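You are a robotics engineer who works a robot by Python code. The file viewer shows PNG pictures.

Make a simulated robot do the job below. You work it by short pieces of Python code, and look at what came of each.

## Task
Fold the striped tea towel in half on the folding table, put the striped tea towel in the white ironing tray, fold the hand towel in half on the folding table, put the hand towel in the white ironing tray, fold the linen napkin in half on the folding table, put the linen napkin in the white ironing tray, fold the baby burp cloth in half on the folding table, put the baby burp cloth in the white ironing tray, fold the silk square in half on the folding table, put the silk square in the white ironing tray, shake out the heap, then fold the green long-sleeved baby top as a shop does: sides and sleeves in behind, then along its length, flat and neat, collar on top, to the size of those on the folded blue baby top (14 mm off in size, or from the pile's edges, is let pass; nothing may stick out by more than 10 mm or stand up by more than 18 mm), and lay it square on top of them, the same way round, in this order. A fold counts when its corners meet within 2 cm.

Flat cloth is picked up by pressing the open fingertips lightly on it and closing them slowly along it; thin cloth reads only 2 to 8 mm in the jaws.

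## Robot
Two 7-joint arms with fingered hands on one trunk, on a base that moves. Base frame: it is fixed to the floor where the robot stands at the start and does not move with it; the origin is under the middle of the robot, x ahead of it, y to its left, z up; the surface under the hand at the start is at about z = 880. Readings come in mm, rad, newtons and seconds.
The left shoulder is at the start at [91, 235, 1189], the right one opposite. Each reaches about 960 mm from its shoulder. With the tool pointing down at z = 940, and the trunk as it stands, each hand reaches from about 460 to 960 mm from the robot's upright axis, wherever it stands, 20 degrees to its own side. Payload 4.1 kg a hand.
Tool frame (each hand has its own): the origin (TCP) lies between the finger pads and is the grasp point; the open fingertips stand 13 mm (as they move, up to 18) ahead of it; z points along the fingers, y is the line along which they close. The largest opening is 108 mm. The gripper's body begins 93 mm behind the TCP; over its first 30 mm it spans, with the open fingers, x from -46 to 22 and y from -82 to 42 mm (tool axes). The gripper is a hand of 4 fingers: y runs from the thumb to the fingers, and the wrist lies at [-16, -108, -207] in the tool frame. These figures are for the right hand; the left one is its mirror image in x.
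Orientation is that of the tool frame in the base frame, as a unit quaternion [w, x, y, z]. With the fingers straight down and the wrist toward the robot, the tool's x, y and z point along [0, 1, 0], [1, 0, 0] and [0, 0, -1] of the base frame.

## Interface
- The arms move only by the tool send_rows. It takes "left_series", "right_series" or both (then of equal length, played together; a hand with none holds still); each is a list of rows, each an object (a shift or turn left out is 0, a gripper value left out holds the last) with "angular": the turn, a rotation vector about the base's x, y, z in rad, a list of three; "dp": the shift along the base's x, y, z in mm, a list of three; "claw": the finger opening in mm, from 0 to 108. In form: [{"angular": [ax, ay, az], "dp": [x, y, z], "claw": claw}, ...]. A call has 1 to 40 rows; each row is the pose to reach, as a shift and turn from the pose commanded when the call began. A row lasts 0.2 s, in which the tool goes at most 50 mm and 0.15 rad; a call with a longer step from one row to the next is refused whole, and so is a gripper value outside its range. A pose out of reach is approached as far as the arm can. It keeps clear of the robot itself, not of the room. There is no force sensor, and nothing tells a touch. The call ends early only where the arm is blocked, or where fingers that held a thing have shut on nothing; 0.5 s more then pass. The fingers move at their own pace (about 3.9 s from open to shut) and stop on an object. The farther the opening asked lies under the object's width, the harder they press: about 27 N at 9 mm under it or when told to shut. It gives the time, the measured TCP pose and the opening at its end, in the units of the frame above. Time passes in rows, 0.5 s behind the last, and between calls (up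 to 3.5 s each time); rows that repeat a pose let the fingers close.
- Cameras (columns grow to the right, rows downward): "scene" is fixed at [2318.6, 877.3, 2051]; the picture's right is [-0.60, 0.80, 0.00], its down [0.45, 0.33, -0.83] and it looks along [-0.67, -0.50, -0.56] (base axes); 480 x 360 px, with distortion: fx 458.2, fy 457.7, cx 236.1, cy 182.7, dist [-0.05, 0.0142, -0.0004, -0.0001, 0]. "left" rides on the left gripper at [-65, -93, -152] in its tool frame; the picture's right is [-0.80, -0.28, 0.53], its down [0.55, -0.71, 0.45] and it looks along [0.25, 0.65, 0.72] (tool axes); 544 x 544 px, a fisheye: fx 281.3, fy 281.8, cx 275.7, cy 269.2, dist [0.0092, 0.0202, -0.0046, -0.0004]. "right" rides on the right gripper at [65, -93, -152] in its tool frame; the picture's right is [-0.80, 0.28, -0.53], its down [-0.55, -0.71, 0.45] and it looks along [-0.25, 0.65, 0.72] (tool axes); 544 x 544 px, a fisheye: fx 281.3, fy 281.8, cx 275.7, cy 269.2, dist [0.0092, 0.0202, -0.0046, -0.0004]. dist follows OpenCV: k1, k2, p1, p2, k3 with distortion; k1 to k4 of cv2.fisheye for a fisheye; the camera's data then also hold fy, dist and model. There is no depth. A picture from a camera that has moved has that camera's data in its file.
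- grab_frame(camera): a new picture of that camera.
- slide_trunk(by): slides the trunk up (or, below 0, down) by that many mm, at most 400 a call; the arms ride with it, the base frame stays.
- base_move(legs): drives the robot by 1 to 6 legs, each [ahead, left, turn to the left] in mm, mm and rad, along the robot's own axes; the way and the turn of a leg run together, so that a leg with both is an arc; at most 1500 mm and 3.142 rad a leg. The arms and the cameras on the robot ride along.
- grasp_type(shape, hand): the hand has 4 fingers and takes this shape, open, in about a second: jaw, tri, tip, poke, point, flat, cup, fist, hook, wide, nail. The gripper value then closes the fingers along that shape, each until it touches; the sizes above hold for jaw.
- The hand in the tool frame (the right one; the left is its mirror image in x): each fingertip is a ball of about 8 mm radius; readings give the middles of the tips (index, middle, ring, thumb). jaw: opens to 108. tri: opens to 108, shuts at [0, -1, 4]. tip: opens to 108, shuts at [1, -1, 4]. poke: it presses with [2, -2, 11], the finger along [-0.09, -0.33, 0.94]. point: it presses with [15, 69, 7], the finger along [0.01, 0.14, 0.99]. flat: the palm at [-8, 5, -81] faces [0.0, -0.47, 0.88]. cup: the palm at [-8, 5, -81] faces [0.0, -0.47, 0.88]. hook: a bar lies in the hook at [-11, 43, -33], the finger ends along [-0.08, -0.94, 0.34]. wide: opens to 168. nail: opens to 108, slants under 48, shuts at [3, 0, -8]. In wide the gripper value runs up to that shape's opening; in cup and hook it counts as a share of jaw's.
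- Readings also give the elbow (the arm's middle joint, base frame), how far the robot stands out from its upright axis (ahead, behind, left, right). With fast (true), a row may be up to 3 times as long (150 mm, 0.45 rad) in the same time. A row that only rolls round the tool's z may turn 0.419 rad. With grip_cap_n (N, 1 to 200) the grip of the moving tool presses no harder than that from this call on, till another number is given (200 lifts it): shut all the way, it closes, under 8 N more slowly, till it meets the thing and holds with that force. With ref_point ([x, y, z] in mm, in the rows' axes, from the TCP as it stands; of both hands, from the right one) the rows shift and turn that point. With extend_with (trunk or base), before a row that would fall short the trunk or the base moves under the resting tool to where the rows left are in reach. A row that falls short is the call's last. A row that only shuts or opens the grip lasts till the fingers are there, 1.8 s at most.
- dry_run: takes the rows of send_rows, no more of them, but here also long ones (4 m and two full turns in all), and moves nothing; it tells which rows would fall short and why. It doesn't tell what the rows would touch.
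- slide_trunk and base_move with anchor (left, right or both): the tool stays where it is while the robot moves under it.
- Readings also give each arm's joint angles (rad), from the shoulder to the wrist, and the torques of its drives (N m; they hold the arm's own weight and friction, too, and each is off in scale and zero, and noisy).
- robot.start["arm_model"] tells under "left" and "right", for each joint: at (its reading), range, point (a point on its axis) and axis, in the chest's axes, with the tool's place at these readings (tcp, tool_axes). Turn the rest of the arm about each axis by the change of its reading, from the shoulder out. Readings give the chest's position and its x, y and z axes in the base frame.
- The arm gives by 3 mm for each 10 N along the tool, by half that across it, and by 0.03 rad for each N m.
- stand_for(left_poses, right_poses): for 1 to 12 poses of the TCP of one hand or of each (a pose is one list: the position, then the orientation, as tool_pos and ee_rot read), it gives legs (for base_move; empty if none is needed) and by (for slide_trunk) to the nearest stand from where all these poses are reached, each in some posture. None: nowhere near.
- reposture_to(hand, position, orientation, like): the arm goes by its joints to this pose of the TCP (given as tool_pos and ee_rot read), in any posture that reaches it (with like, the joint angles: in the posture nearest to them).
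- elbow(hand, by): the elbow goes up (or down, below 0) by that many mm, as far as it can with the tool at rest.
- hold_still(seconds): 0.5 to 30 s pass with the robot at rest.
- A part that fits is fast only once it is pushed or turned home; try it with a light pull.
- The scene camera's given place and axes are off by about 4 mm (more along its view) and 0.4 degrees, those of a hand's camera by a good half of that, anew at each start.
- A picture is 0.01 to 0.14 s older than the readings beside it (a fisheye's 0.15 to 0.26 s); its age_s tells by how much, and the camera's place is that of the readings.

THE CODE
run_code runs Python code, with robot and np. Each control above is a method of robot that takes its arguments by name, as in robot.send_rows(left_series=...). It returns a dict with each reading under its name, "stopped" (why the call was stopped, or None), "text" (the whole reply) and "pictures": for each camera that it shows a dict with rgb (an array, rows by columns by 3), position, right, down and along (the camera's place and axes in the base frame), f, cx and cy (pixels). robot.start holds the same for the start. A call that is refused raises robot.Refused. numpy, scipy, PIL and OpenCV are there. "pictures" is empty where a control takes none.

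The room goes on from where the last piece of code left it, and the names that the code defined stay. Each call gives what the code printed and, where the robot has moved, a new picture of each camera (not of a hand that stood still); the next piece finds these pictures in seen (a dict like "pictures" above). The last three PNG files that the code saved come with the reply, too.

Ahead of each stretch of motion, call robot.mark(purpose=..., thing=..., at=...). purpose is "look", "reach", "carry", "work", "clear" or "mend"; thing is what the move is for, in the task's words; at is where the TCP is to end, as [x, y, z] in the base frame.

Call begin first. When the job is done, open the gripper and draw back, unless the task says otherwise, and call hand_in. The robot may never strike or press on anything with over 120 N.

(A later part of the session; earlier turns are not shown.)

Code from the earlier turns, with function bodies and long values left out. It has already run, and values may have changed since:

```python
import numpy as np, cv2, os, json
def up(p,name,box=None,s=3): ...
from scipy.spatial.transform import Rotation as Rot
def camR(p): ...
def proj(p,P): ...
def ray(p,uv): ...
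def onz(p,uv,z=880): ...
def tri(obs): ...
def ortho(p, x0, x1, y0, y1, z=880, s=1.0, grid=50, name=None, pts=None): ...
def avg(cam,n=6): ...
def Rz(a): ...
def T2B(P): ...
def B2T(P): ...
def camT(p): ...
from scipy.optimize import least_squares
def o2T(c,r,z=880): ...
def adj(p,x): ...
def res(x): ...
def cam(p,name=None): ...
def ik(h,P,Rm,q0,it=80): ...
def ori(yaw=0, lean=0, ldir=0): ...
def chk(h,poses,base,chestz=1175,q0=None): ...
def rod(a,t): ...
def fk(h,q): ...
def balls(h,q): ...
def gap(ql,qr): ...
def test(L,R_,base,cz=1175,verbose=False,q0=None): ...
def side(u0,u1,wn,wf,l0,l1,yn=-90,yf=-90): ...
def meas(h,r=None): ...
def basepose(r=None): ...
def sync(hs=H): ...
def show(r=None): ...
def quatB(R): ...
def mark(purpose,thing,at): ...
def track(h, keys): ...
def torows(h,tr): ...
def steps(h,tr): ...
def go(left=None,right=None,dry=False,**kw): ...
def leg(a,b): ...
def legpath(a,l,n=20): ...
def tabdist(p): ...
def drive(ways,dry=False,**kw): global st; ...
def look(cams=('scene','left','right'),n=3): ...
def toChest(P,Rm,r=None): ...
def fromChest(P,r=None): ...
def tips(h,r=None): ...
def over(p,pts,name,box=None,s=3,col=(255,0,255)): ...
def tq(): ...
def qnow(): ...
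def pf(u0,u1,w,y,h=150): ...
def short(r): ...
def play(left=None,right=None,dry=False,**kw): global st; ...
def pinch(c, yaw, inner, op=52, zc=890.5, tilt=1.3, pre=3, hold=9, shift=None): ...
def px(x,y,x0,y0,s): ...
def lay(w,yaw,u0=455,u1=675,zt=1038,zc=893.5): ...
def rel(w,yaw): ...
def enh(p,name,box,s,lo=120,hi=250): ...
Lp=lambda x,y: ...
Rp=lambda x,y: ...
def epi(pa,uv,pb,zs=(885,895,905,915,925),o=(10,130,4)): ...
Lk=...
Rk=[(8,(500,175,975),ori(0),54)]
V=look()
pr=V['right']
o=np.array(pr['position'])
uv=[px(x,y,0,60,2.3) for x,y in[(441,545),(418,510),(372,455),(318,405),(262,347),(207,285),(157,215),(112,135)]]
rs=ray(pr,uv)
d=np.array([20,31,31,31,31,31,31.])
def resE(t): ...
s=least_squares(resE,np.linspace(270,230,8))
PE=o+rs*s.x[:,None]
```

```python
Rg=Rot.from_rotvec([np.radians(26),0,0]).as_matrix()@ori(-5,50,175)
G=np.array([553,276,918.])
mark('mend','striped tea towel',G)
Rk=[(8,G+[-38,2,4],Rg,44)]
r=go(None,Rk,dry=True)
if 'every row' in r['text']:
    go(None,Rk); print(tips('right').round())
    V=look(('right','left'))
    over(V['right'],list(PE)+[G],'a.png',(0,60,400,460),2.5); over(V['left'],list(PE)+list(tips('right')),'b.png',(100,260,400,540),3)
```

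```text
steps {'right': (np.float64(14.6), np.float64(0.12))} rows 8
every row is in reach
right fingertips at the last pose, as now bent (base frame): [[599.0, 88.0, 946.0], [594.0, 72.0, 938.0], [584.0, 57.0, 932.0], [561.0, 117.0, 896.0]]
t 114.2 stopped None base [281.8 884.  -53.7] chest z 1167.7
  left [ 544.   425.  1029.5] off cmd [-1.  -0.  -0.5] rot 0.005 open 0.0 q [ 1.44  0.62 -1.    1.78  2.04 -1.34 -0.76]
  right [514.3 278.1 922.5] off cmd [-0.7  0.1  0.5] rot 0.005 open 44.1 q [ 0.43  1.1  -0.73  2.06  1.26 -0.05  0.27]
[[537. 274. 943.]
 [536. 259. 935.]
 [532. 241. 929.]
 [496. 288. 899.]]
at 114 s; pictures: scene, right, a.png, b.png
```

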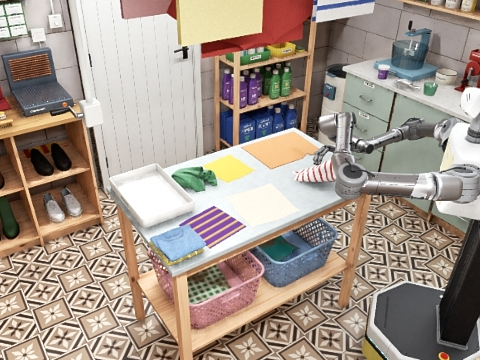

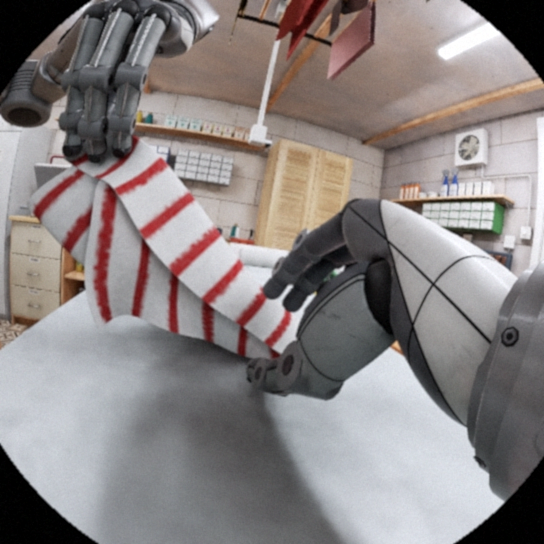

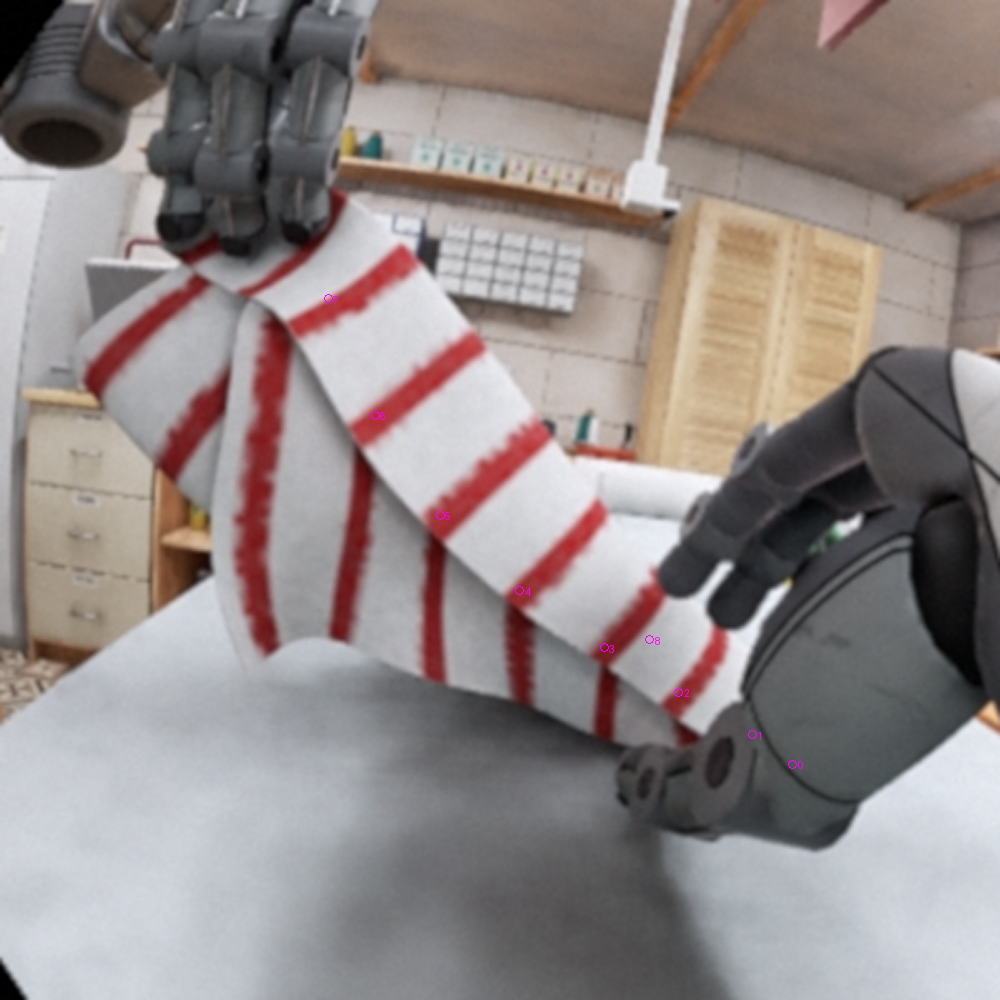

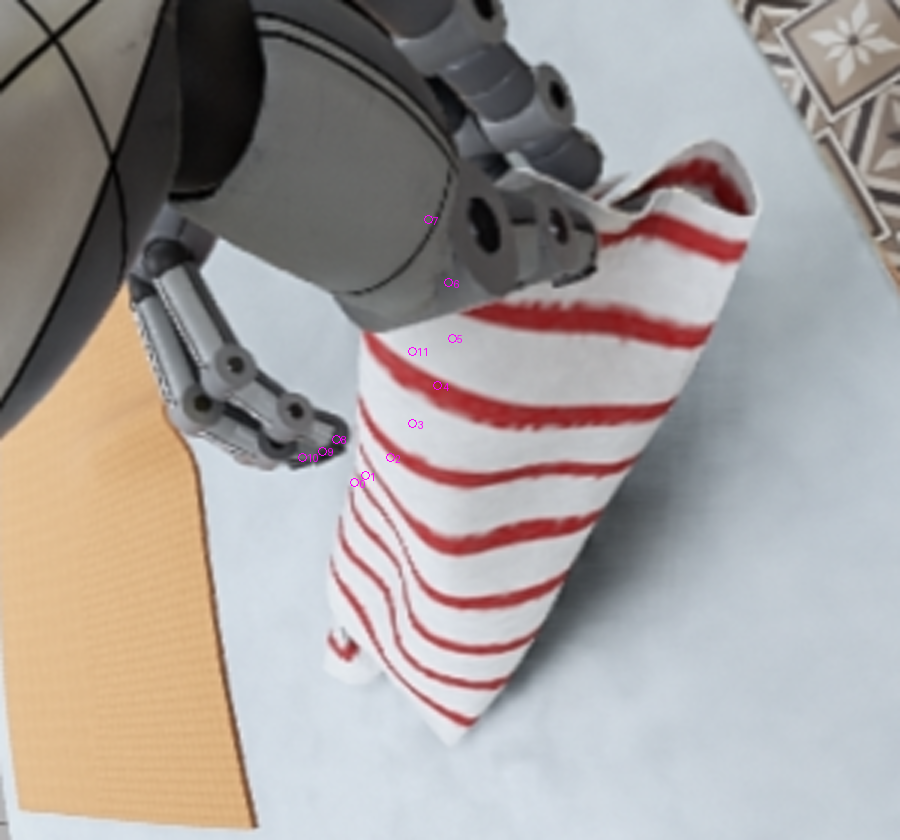

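```python
print(onz(V['right'],px(605,738,0,60,2.5),884).round(),onz(V['right'],px(690,745,0,60,2.5),884).round())
AIR1=V['right']
go(None,[(4,(551,275,917),None,44),(1,None,None,0),(3,None,None,0)]); tq()
V=look(('right','left'))
up(V['right'],'a.png',(0,60,400,460),2.5); up(V['left'],'b.png',(100,260,400,540),3)
```

```text
[550. 287. 884.] [547. 258. 884.]
t 118.6 stopped None base [281.8 883.9 -53.7] chest z 1167.7
  left [ 543.7  425.3 1029.3] off cmd [-1.3  0.3 -0.7] rot 0.004 open 0.0 q [ 1.44  0.61 -1.    1.78  2.04 -1.34 -0.76]
  right [551.1 274.9 917.5] off cmd [ 0.1 -0.1  0.5] rot 0.005 open 0.0 q [ 0.46  0.97 -0.69  1.99  1.19 -0.14  0.29]
torques [17.36, 5.06, 14.39, -1.17, -0.12, 0.43, -0.05] [11.25, 8.82, 10.98, 6.05, -1.0, 0.75, 0.0]
tips [[-8.5, 3.5, 5.7], [10.7, 3.4, 5.9], [28.7, 3.2, 0.9], [0.0, -13.7, 3.3]] [[10.0, 3.1, 5.4], [-8.4, 2.7, 3.9], [-27.9, 1.6, 0.8], [-0.2, -13.1, 4.1]]
at 119 s; pictures: scene, right, a.png, b.png
```

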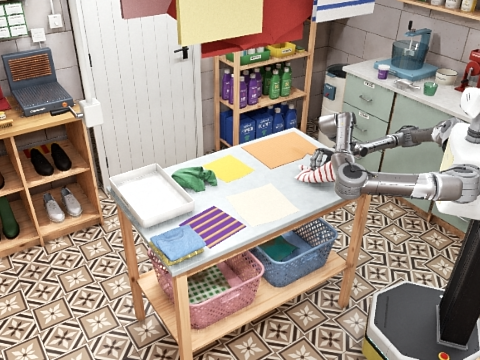

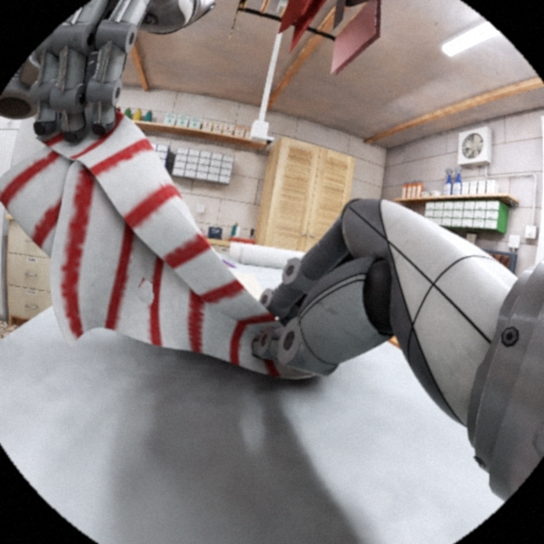

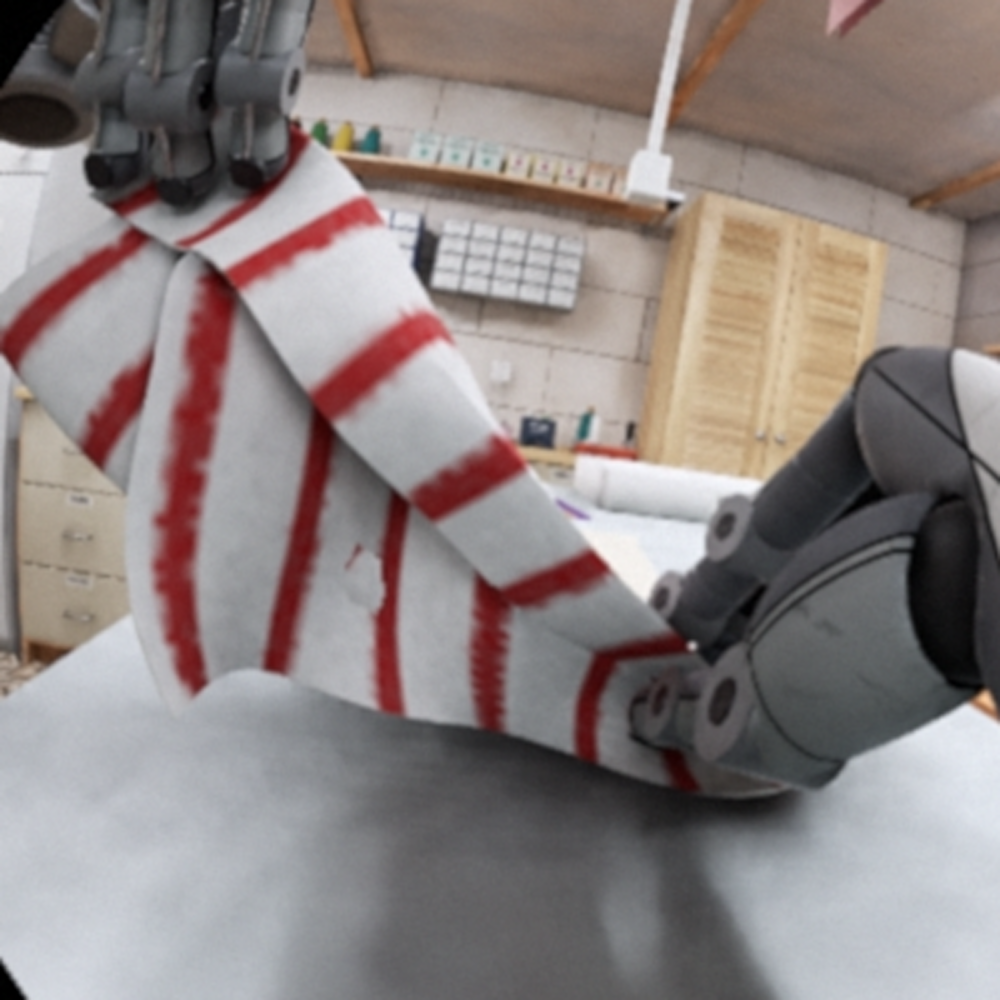

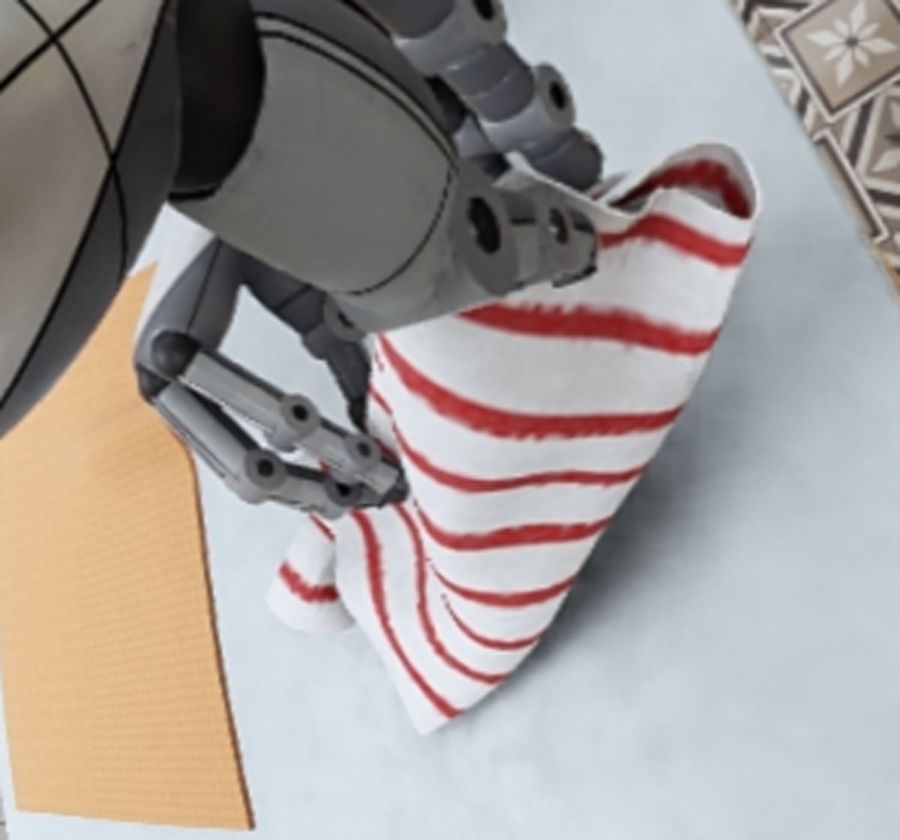

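```python
mark('mend','striped tea towel',(655,428,905))
Lk=[(3,(552,425,1000),None,0),(7,(655,428,908),None,0),(5,(655,428,910),None,40),(3,(645,426,960),None,54),(4,(590,420,960),None,54)]
Rk=[(3,(556,266,925),ori(-3,38,177),0),(7,(635,246,910),ori(0,5,180),0),(5,(635,246,912),None,40),(3,(625,240,960),ori(0),54),(4,(580,200,960),None,54)]
r=go(Lk,Rk,dry=True)
if 'every row' in r['text']:
    go(Lk,Rk); V=look()
    ortho(V['left'],440,820,100,480,z=884,s=2.3,grid=20,name='a.png')
    ortho(V['right'],440,820,100,480,z=884,s=2.3,grid=20,name='b.png')
    ortho(V['scene'],440,820,100,480,z=884,s=2.3,grid=20,name='c.png')
```

```text
steps {'left': (np.float64(26.9), np.float64(0.0)), 'right': (np.float64(23.3), np.float64(0.162))} rows 22
every row is in reach
left fingertips at the last pose, as now bent (base frame): [[692.0, 221.0, 955.0], [685.0, 203.0, 954.0], [681.0, 186.0, 959.0], [705.0, 207.0, 956.0]]
right fingertips at the last pose, as now bent (base frame): [[619.0, 14.0, 955.0], [614.0, -3.0, 956.0], [606.0, -22.0, 959.0], [601.0, 9.0, 956.0]]
Traceback (most recent call last):
  File "code56", line 7, in <module>
    go(Lk,Rk); V=look()
    ~~^^^^^^^
  File "code8", line 52, in go
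    return play(track('left',left) if left else None,track('right',right) if right else None,dry,**kw)
  File "code28", line 14, in play
    r=robot.send_rows(**{h+'_series':torows(h,tr[h][i:i+40]) for h in tr},**kw); st=r
Refused: row 1 steps farther than a row can; nothing moved
at 119 s; pictures: scene
```

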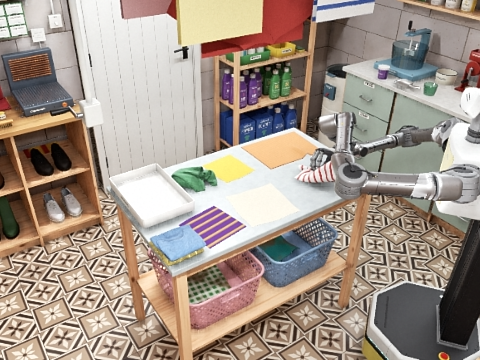

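```python
Lk[0]=(4,(552,425,1000),None,0); Rk[0]=(4,(556,266,925),ori(-3,38,177),0)
go(Lk,Rk); V=look()
ortho(V['left'],440,820,100,480,z=884,s=2.3,grid=20,name='a.png')
ortho(V['right'],440,820,100,480,z=884,s=2.3,grid=20,name='b.png')
ortho(V['scene'],440,820,100,480,z=884,s=2.3,grid=20,name='c.png')
```

```text
t 126.0 stopped None base [281.8 883.9 -53.7] chest z 1169.3
  left [589.4 420.1 959.7] off cmd [-0.6  0.1 -0.3] rot 0.004 open 52.6 q [ 1.33  0.63 -1.04  1.72  1.97 -1.34 -0.91]
  right [579.9 199.5 960.2] off cmd [-0.1 -0.5  0.2] rot 0.004 open 52.1 q [ 1.15  0.93 -0.96  1.67  1.44 -1.05 -0.01]
at 126 s; pictures: scene, right, left, a.png, b.png, c.png
```

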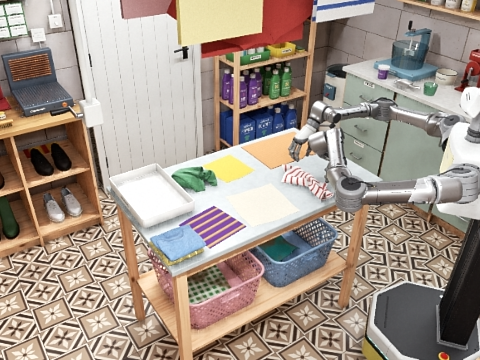

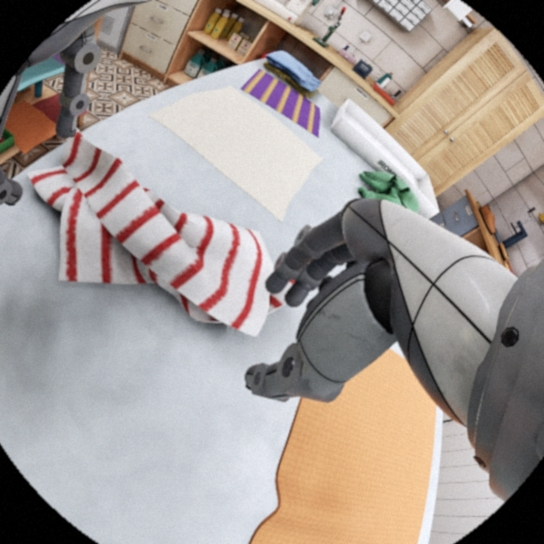

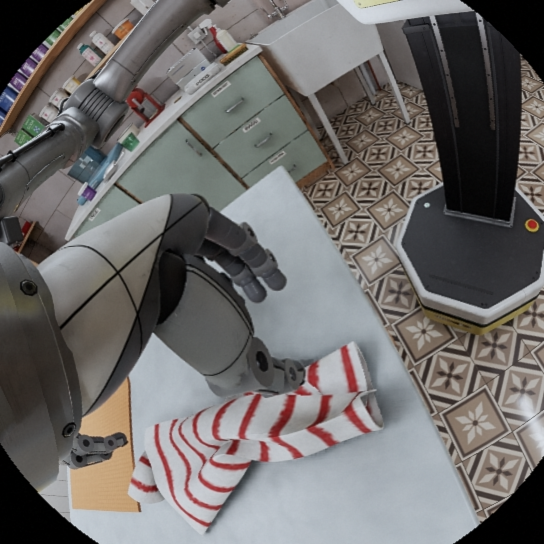

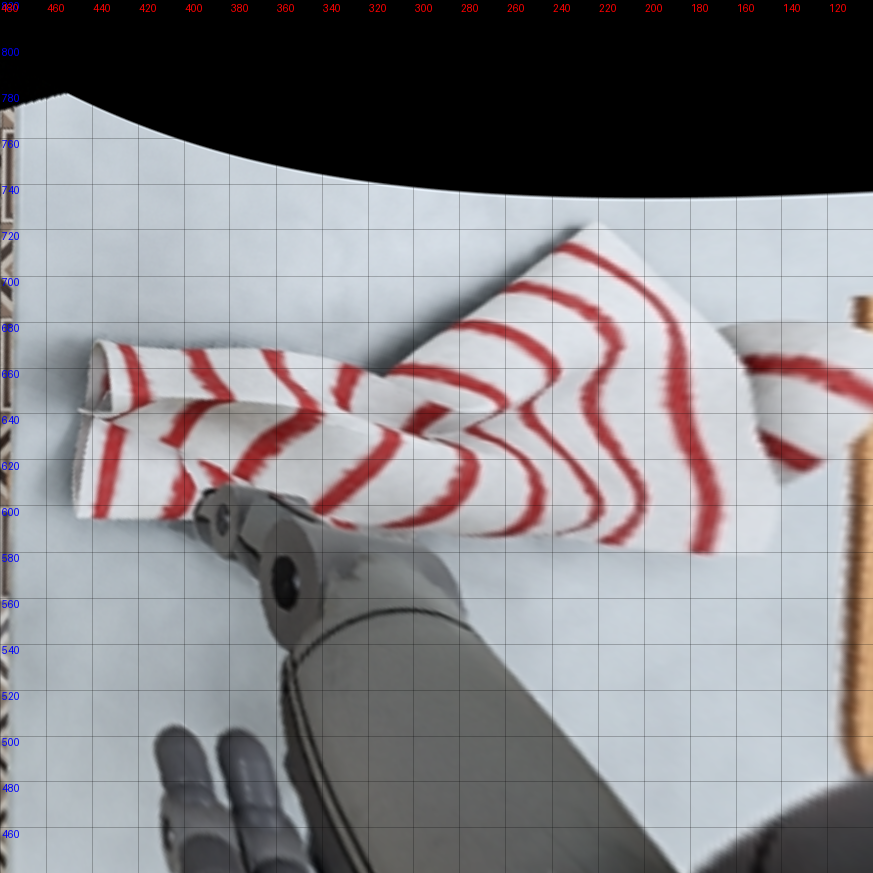

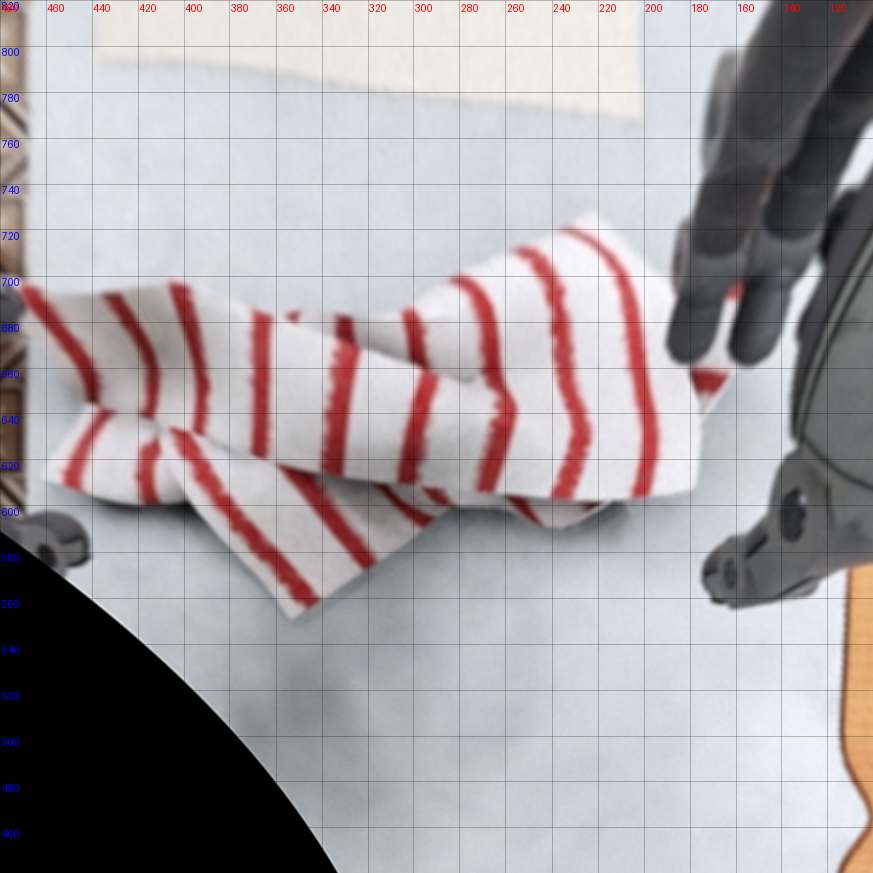

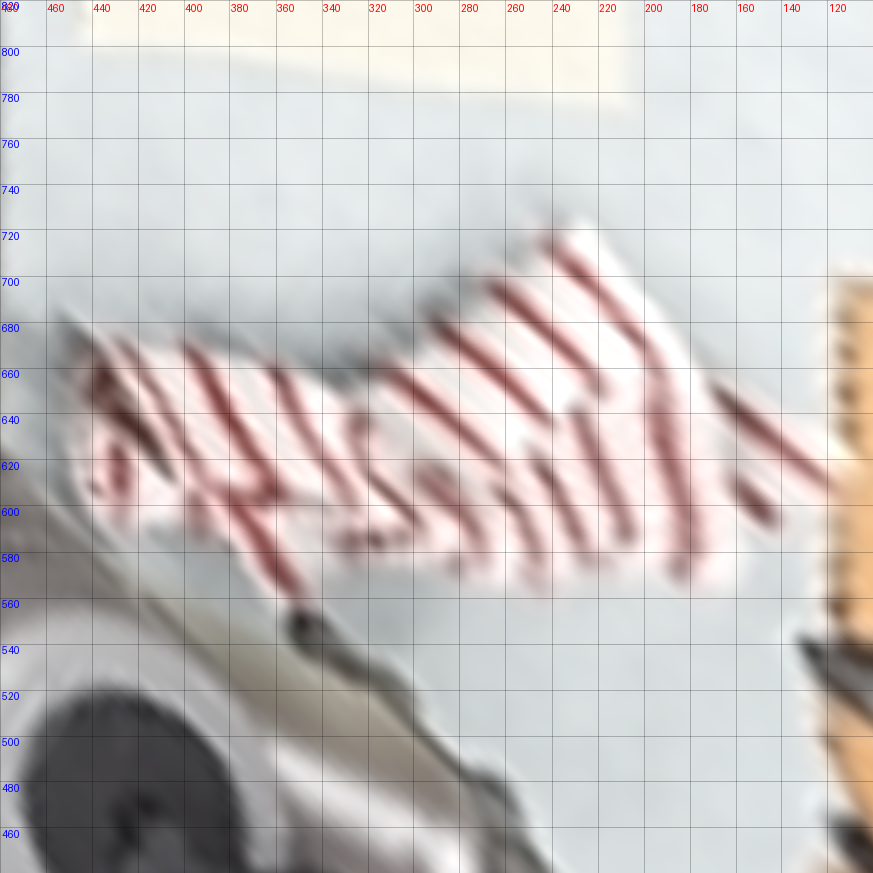

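```python
enh(V['left'],'a.png',(110,400,250,540),7,100,245); enh(V['right'],'b.png',(170,200,310,350),6,60,245); enh(V['scene'],'c.png',(270,150,340,205),14,100,255)
```

```text
at 126 s; pictures: a.png, b.png, c.png
```

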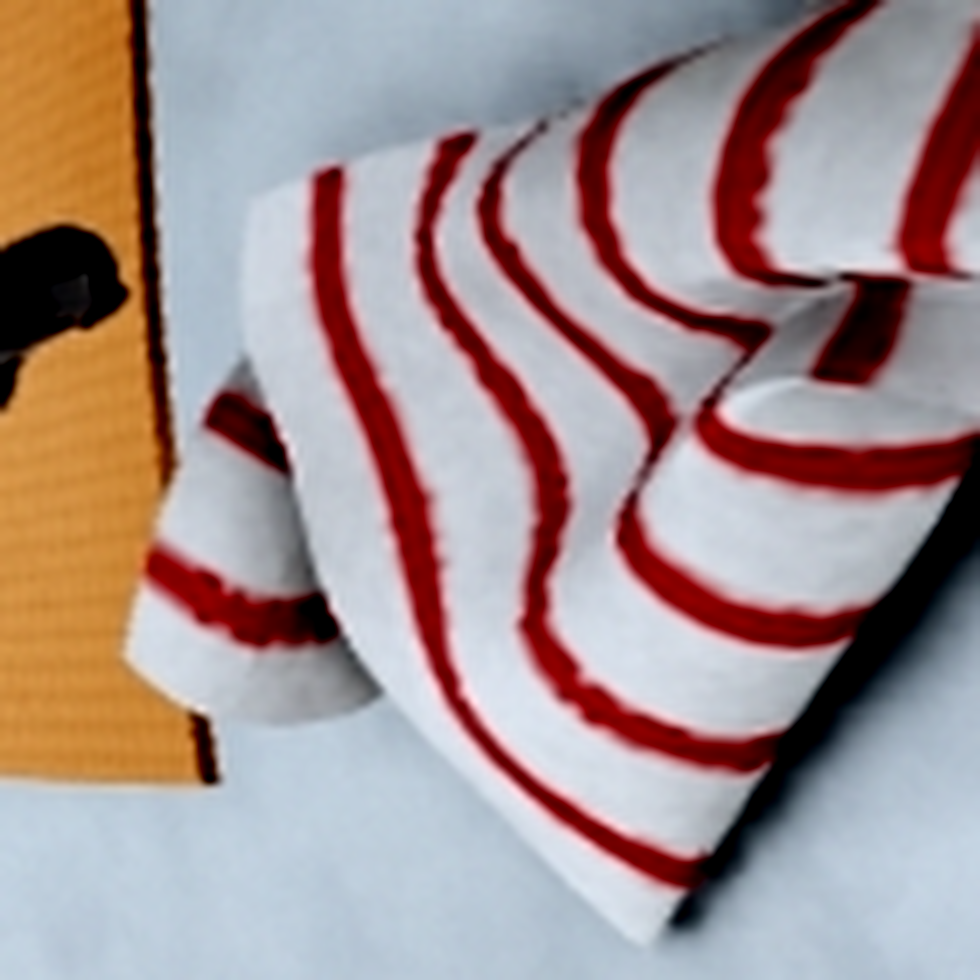

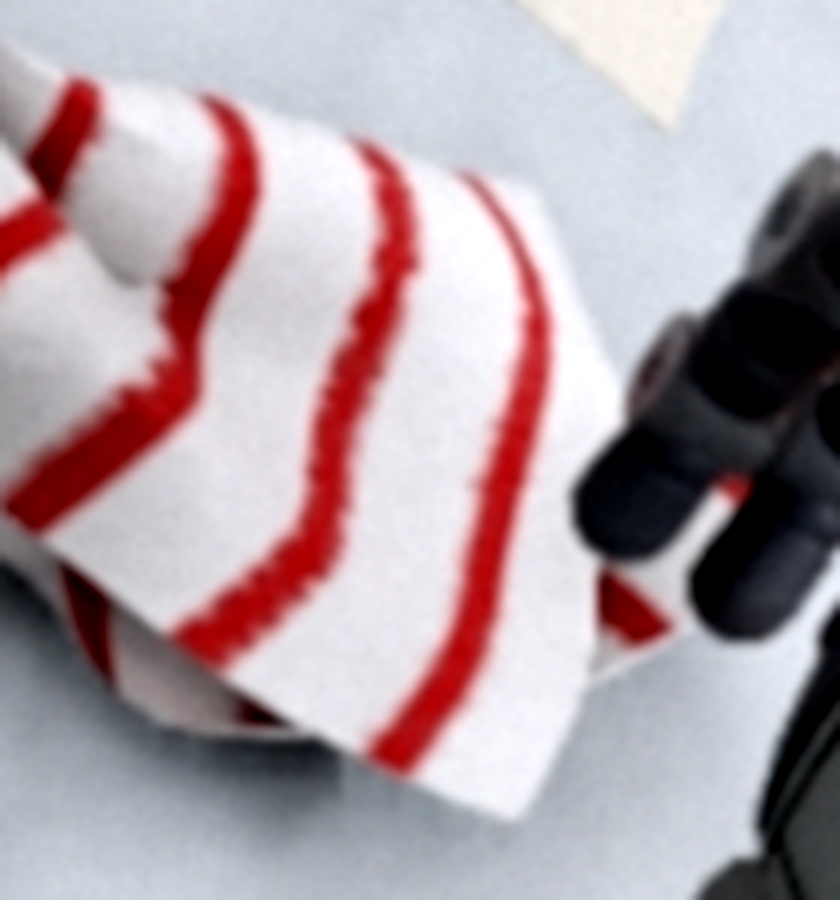

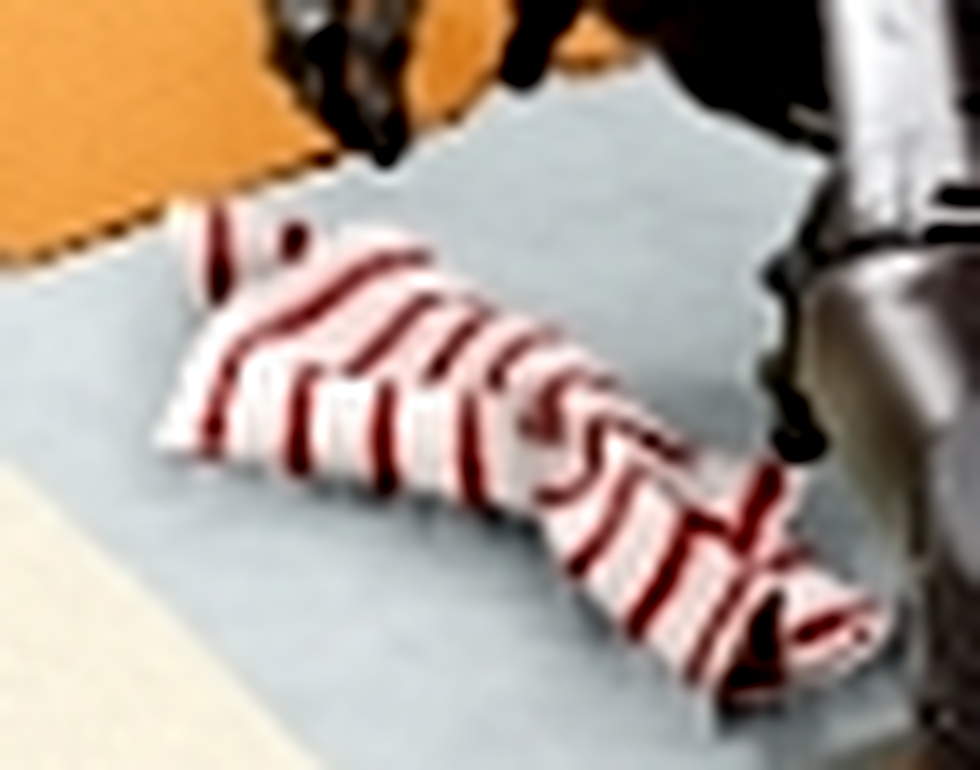

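```python
L_=lambda x,y:(V['left'],px(x,y,110,400,7)); R_=lambda x,y:(V['right'],px(x,y,170,200,6)); S_=lambda x,y:(V['scene'],px(x,y,270,150,14))
for nm,o in(('BR',[L_(125,655),S_(168,210)]),('s9 end',[L_(148,560),S_(218,203)]),('s8 end',[L_(207,412),R_(672,628)]),('s8 end3',[L_(207,412),R_(672,628),S_(292,226)]),('s9 root',[L_(270,630),S_(220,285)]),('TR',[L_(250,203),R_(518,820)]),('T9',[L_(328,172),R_(390,765)]),('T8',[L_(460,135),R_(200,655)]),('crest',[L_(645,945),S_(155,440)])):
    X,e=tri(o); print(nm,X.round(),e)
```

```text
BR [667. 158. 925.] [2.6, 2.6]
s9 end [651. 166. 925.] [1.0, 1.0]
s8 end [628. 181. 921.] [1.1, 1.1]
s8 end3 [629. 180. 918.] [2.4, 2.1, 3.1]
s9 root [666. 184. 910.] [4.6, 4.6]
TR [592. 189. 912.] [0.6, 0.6]
T9 [591. 208. 909.] [0.7, 0.7]
T8 [593. 238. 904.] [1.0, 1.0]
crest [723. 223. 885.] [0.9, 0.9]
at 126 s; pictures: none, as the robot has not moved
```

```python
Rr=ori(-88,25,-90); G=np.array([658,170,916.]); zt=Rr[:,2]
mark('mend','striped tea towel',G)
Rk=[(12,G-zt*50,Rr,28),(4,G-zt*26,None,28)]
Lk=[(12,(588,360,935),ori(-100,1,80),48),(4,(588,346,905),None,48)]
r=go(Lk,Rk,dry=True)
if 'every row' in r['text']:
    go(Lk,Rk); print(tips('right').round()); V=look()
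    over(V['right'],[G,(667,158,925),(651,166,925),(628,181,921)],'a.png',(140,220,400,480),3.5); over(V['left'],list(tips('left')),'b.png',(150,130,450,430),3)
    ortho(V['left'],500,720,260,480,z=884,s=3.5,grid=20,name='c.png',pts=list(tips('left')))
```

```text
steps {'left': (np.float64(9.5), np.float64(0.116)), 'right': (np.float64(14.2), np.float64(0.132))} rows 16
every row is in reach
left fingertips at the last pose, as now bent (base frame): [[643.0, 116.0, 900.0], [659.0, 106.0, 901.0], [675.0, 98.0, 904.0], [686.0, 171.0, 901.0]]
right fingertips at the last pose, as now bent (base frame): [[675.0, -90.0, 921.0], [656.0, -84.0, 921.0], [639.0, -81.0, 924.0], [681.0, -26.0, 952.0]]
t 130.3 stopped None base [281.8 883.9 -53.7] chest z 1169.8
  left [587.3 346.4 904.4] off cmd [-0.7  0.4 -0.6] rot 0.006 open 47.5 q [ 1.21  0.59 -1.26  1.93  0.83 -1.1   0.86]
  right [658.6 159.  939.8] off cmd [ 0.6 -0.   0.2] rot 0.004 open 27.3 q [ 1.41  0.48 -1.12  0.96  1.22 -1.55  1.34]
[[668. 142. 928.]
 [649. 140. 927.]
 [631. 137. 930.]
 [657. 179. 946.]]
at 130 s; pictures: scene, right, left, a.png, b.png, c.png
```

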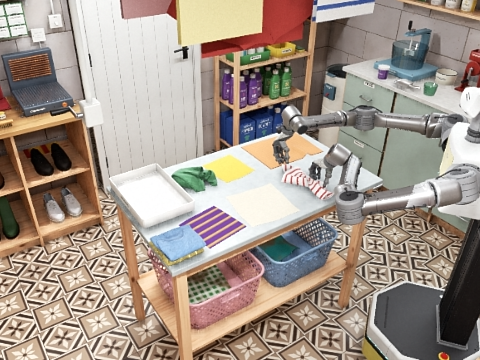

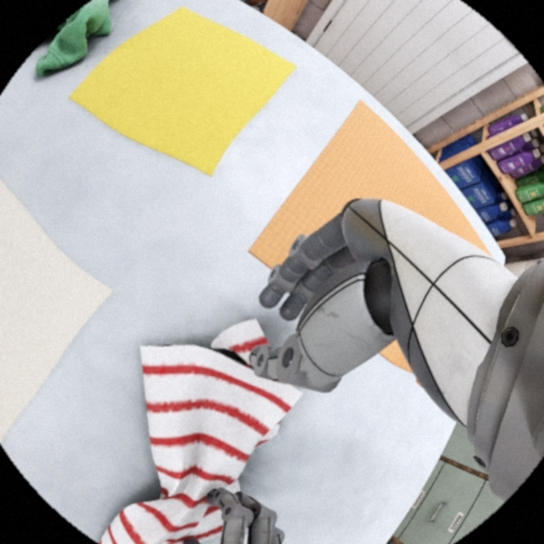

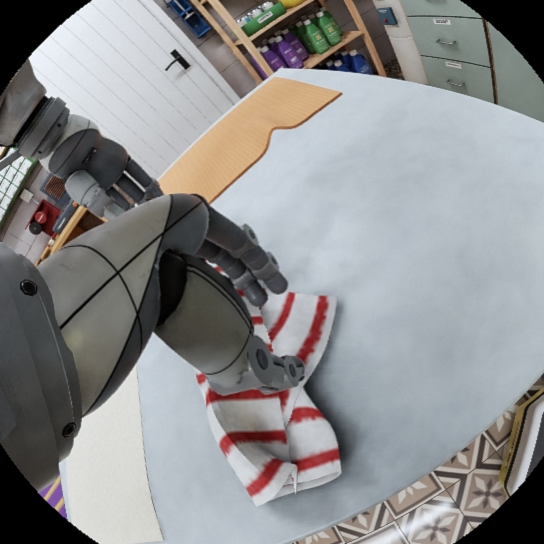

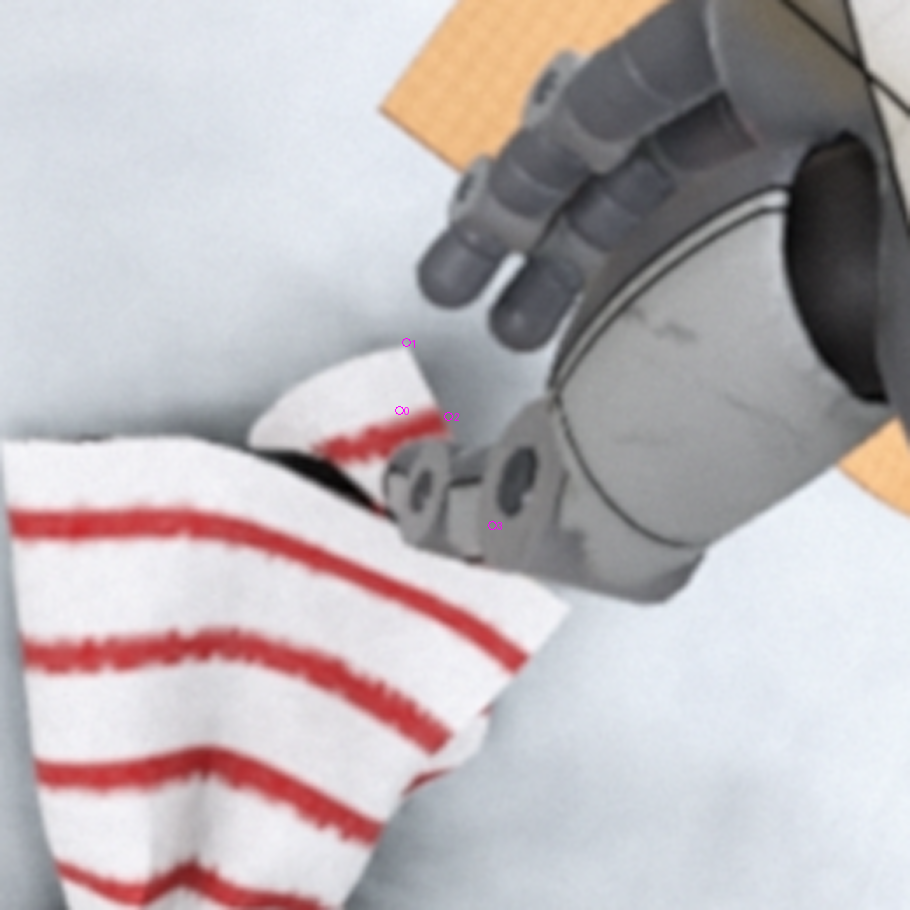

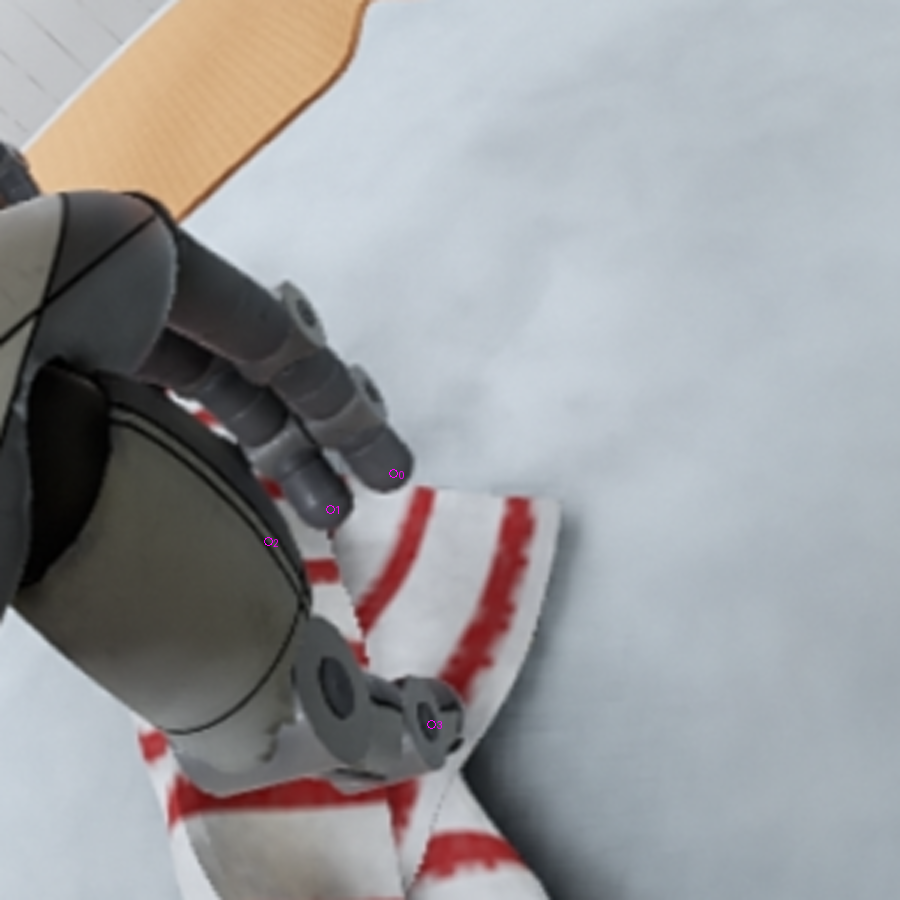

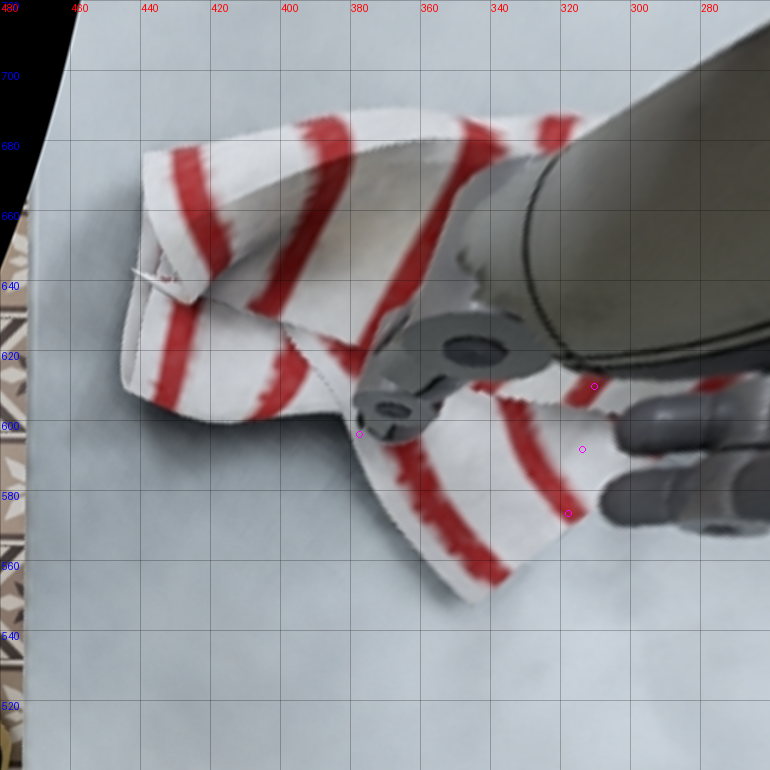

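```python
Lk=[(3,(586,341,890.5),None,48),(1,None,None,48),(1,None,None,0),(4,None,None,0)]
Rk=[(3,G+[0,0,1],None,28),(1,None,None,28),(1,None,None,0),(4,None,None,0)]
go(Lk,Rk); tq()
go([(5,(572,362,945),None,0)],[(5,(622,168,965),ori(-85,12,-90),0)])
V=look()
up(V['right'],'a.png',(0,200,400,544),2.5); up(V['left'],'b.png',(100,130,450,540),2.5); up(V['scene'],'c.png',(260,110,380,220),8)
```

```text
ENDED EARLY stopped in row 8 (left hand): the held thing left the tool; the commanded pose is now the measured one []
t 134.7 stopped stopped in row 8 (left hand): the held thing left the tool; the commanded pose is now the measured one base [281.8 883.9 -53.7] chest z 1168.9
  left [585.7 341.1 892.3] off cmd [0. 0. 0.] rot 0.000 open 0.0 q [ 1.2   0.57 -1.27  1.9   0.81 -1.08  0.85]
  right [658.9 169.7 917.2] off cmd [0. 0. 0.] rot 0.000 open 0.0 q [ 1.38  0.49 -1.15  1.02  1.22 -1.52  1.38]
torques [15.93, 4.06, 13.39, 2.3, -1.37, 0.23, 0.04] [21.45, 7.06, 8.84, 1.75, -1.3, 0.0, -0.03]
tips [[-8.5, -2.0, 3.1], [9.2, -3.7, 2.5], [27.2, -0.5, 1.2], [-0.6, -8.7, 1.0]] [[9.1, 2.4, 3.7], [-7.2, 1.3, 5.3], [-28.3, 1.1, 0.1], [0.6, -5.6, 2.4]]
t 136.2 stopped None base [281.8 884.  -53.7] chest z 1168.9
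  left [571.6 361.5 944.1] off cmd [-0.4 -0.5 -0.9] rot 0.000 open 5.3 q [ 1.26  0.61 -1.22  2.02  0.87 -1.18  0.9 ]
  right [621.5 168.3 965.2] off cmd [-0.5  0.3  0.2] rot 0.006 open 0.0 q [ 1.36  0.68 -1.17  1.44  1.04 -1.57  1.55]
at 136 s; pictures: scene, right, left, a.png, b.png, c.png
```

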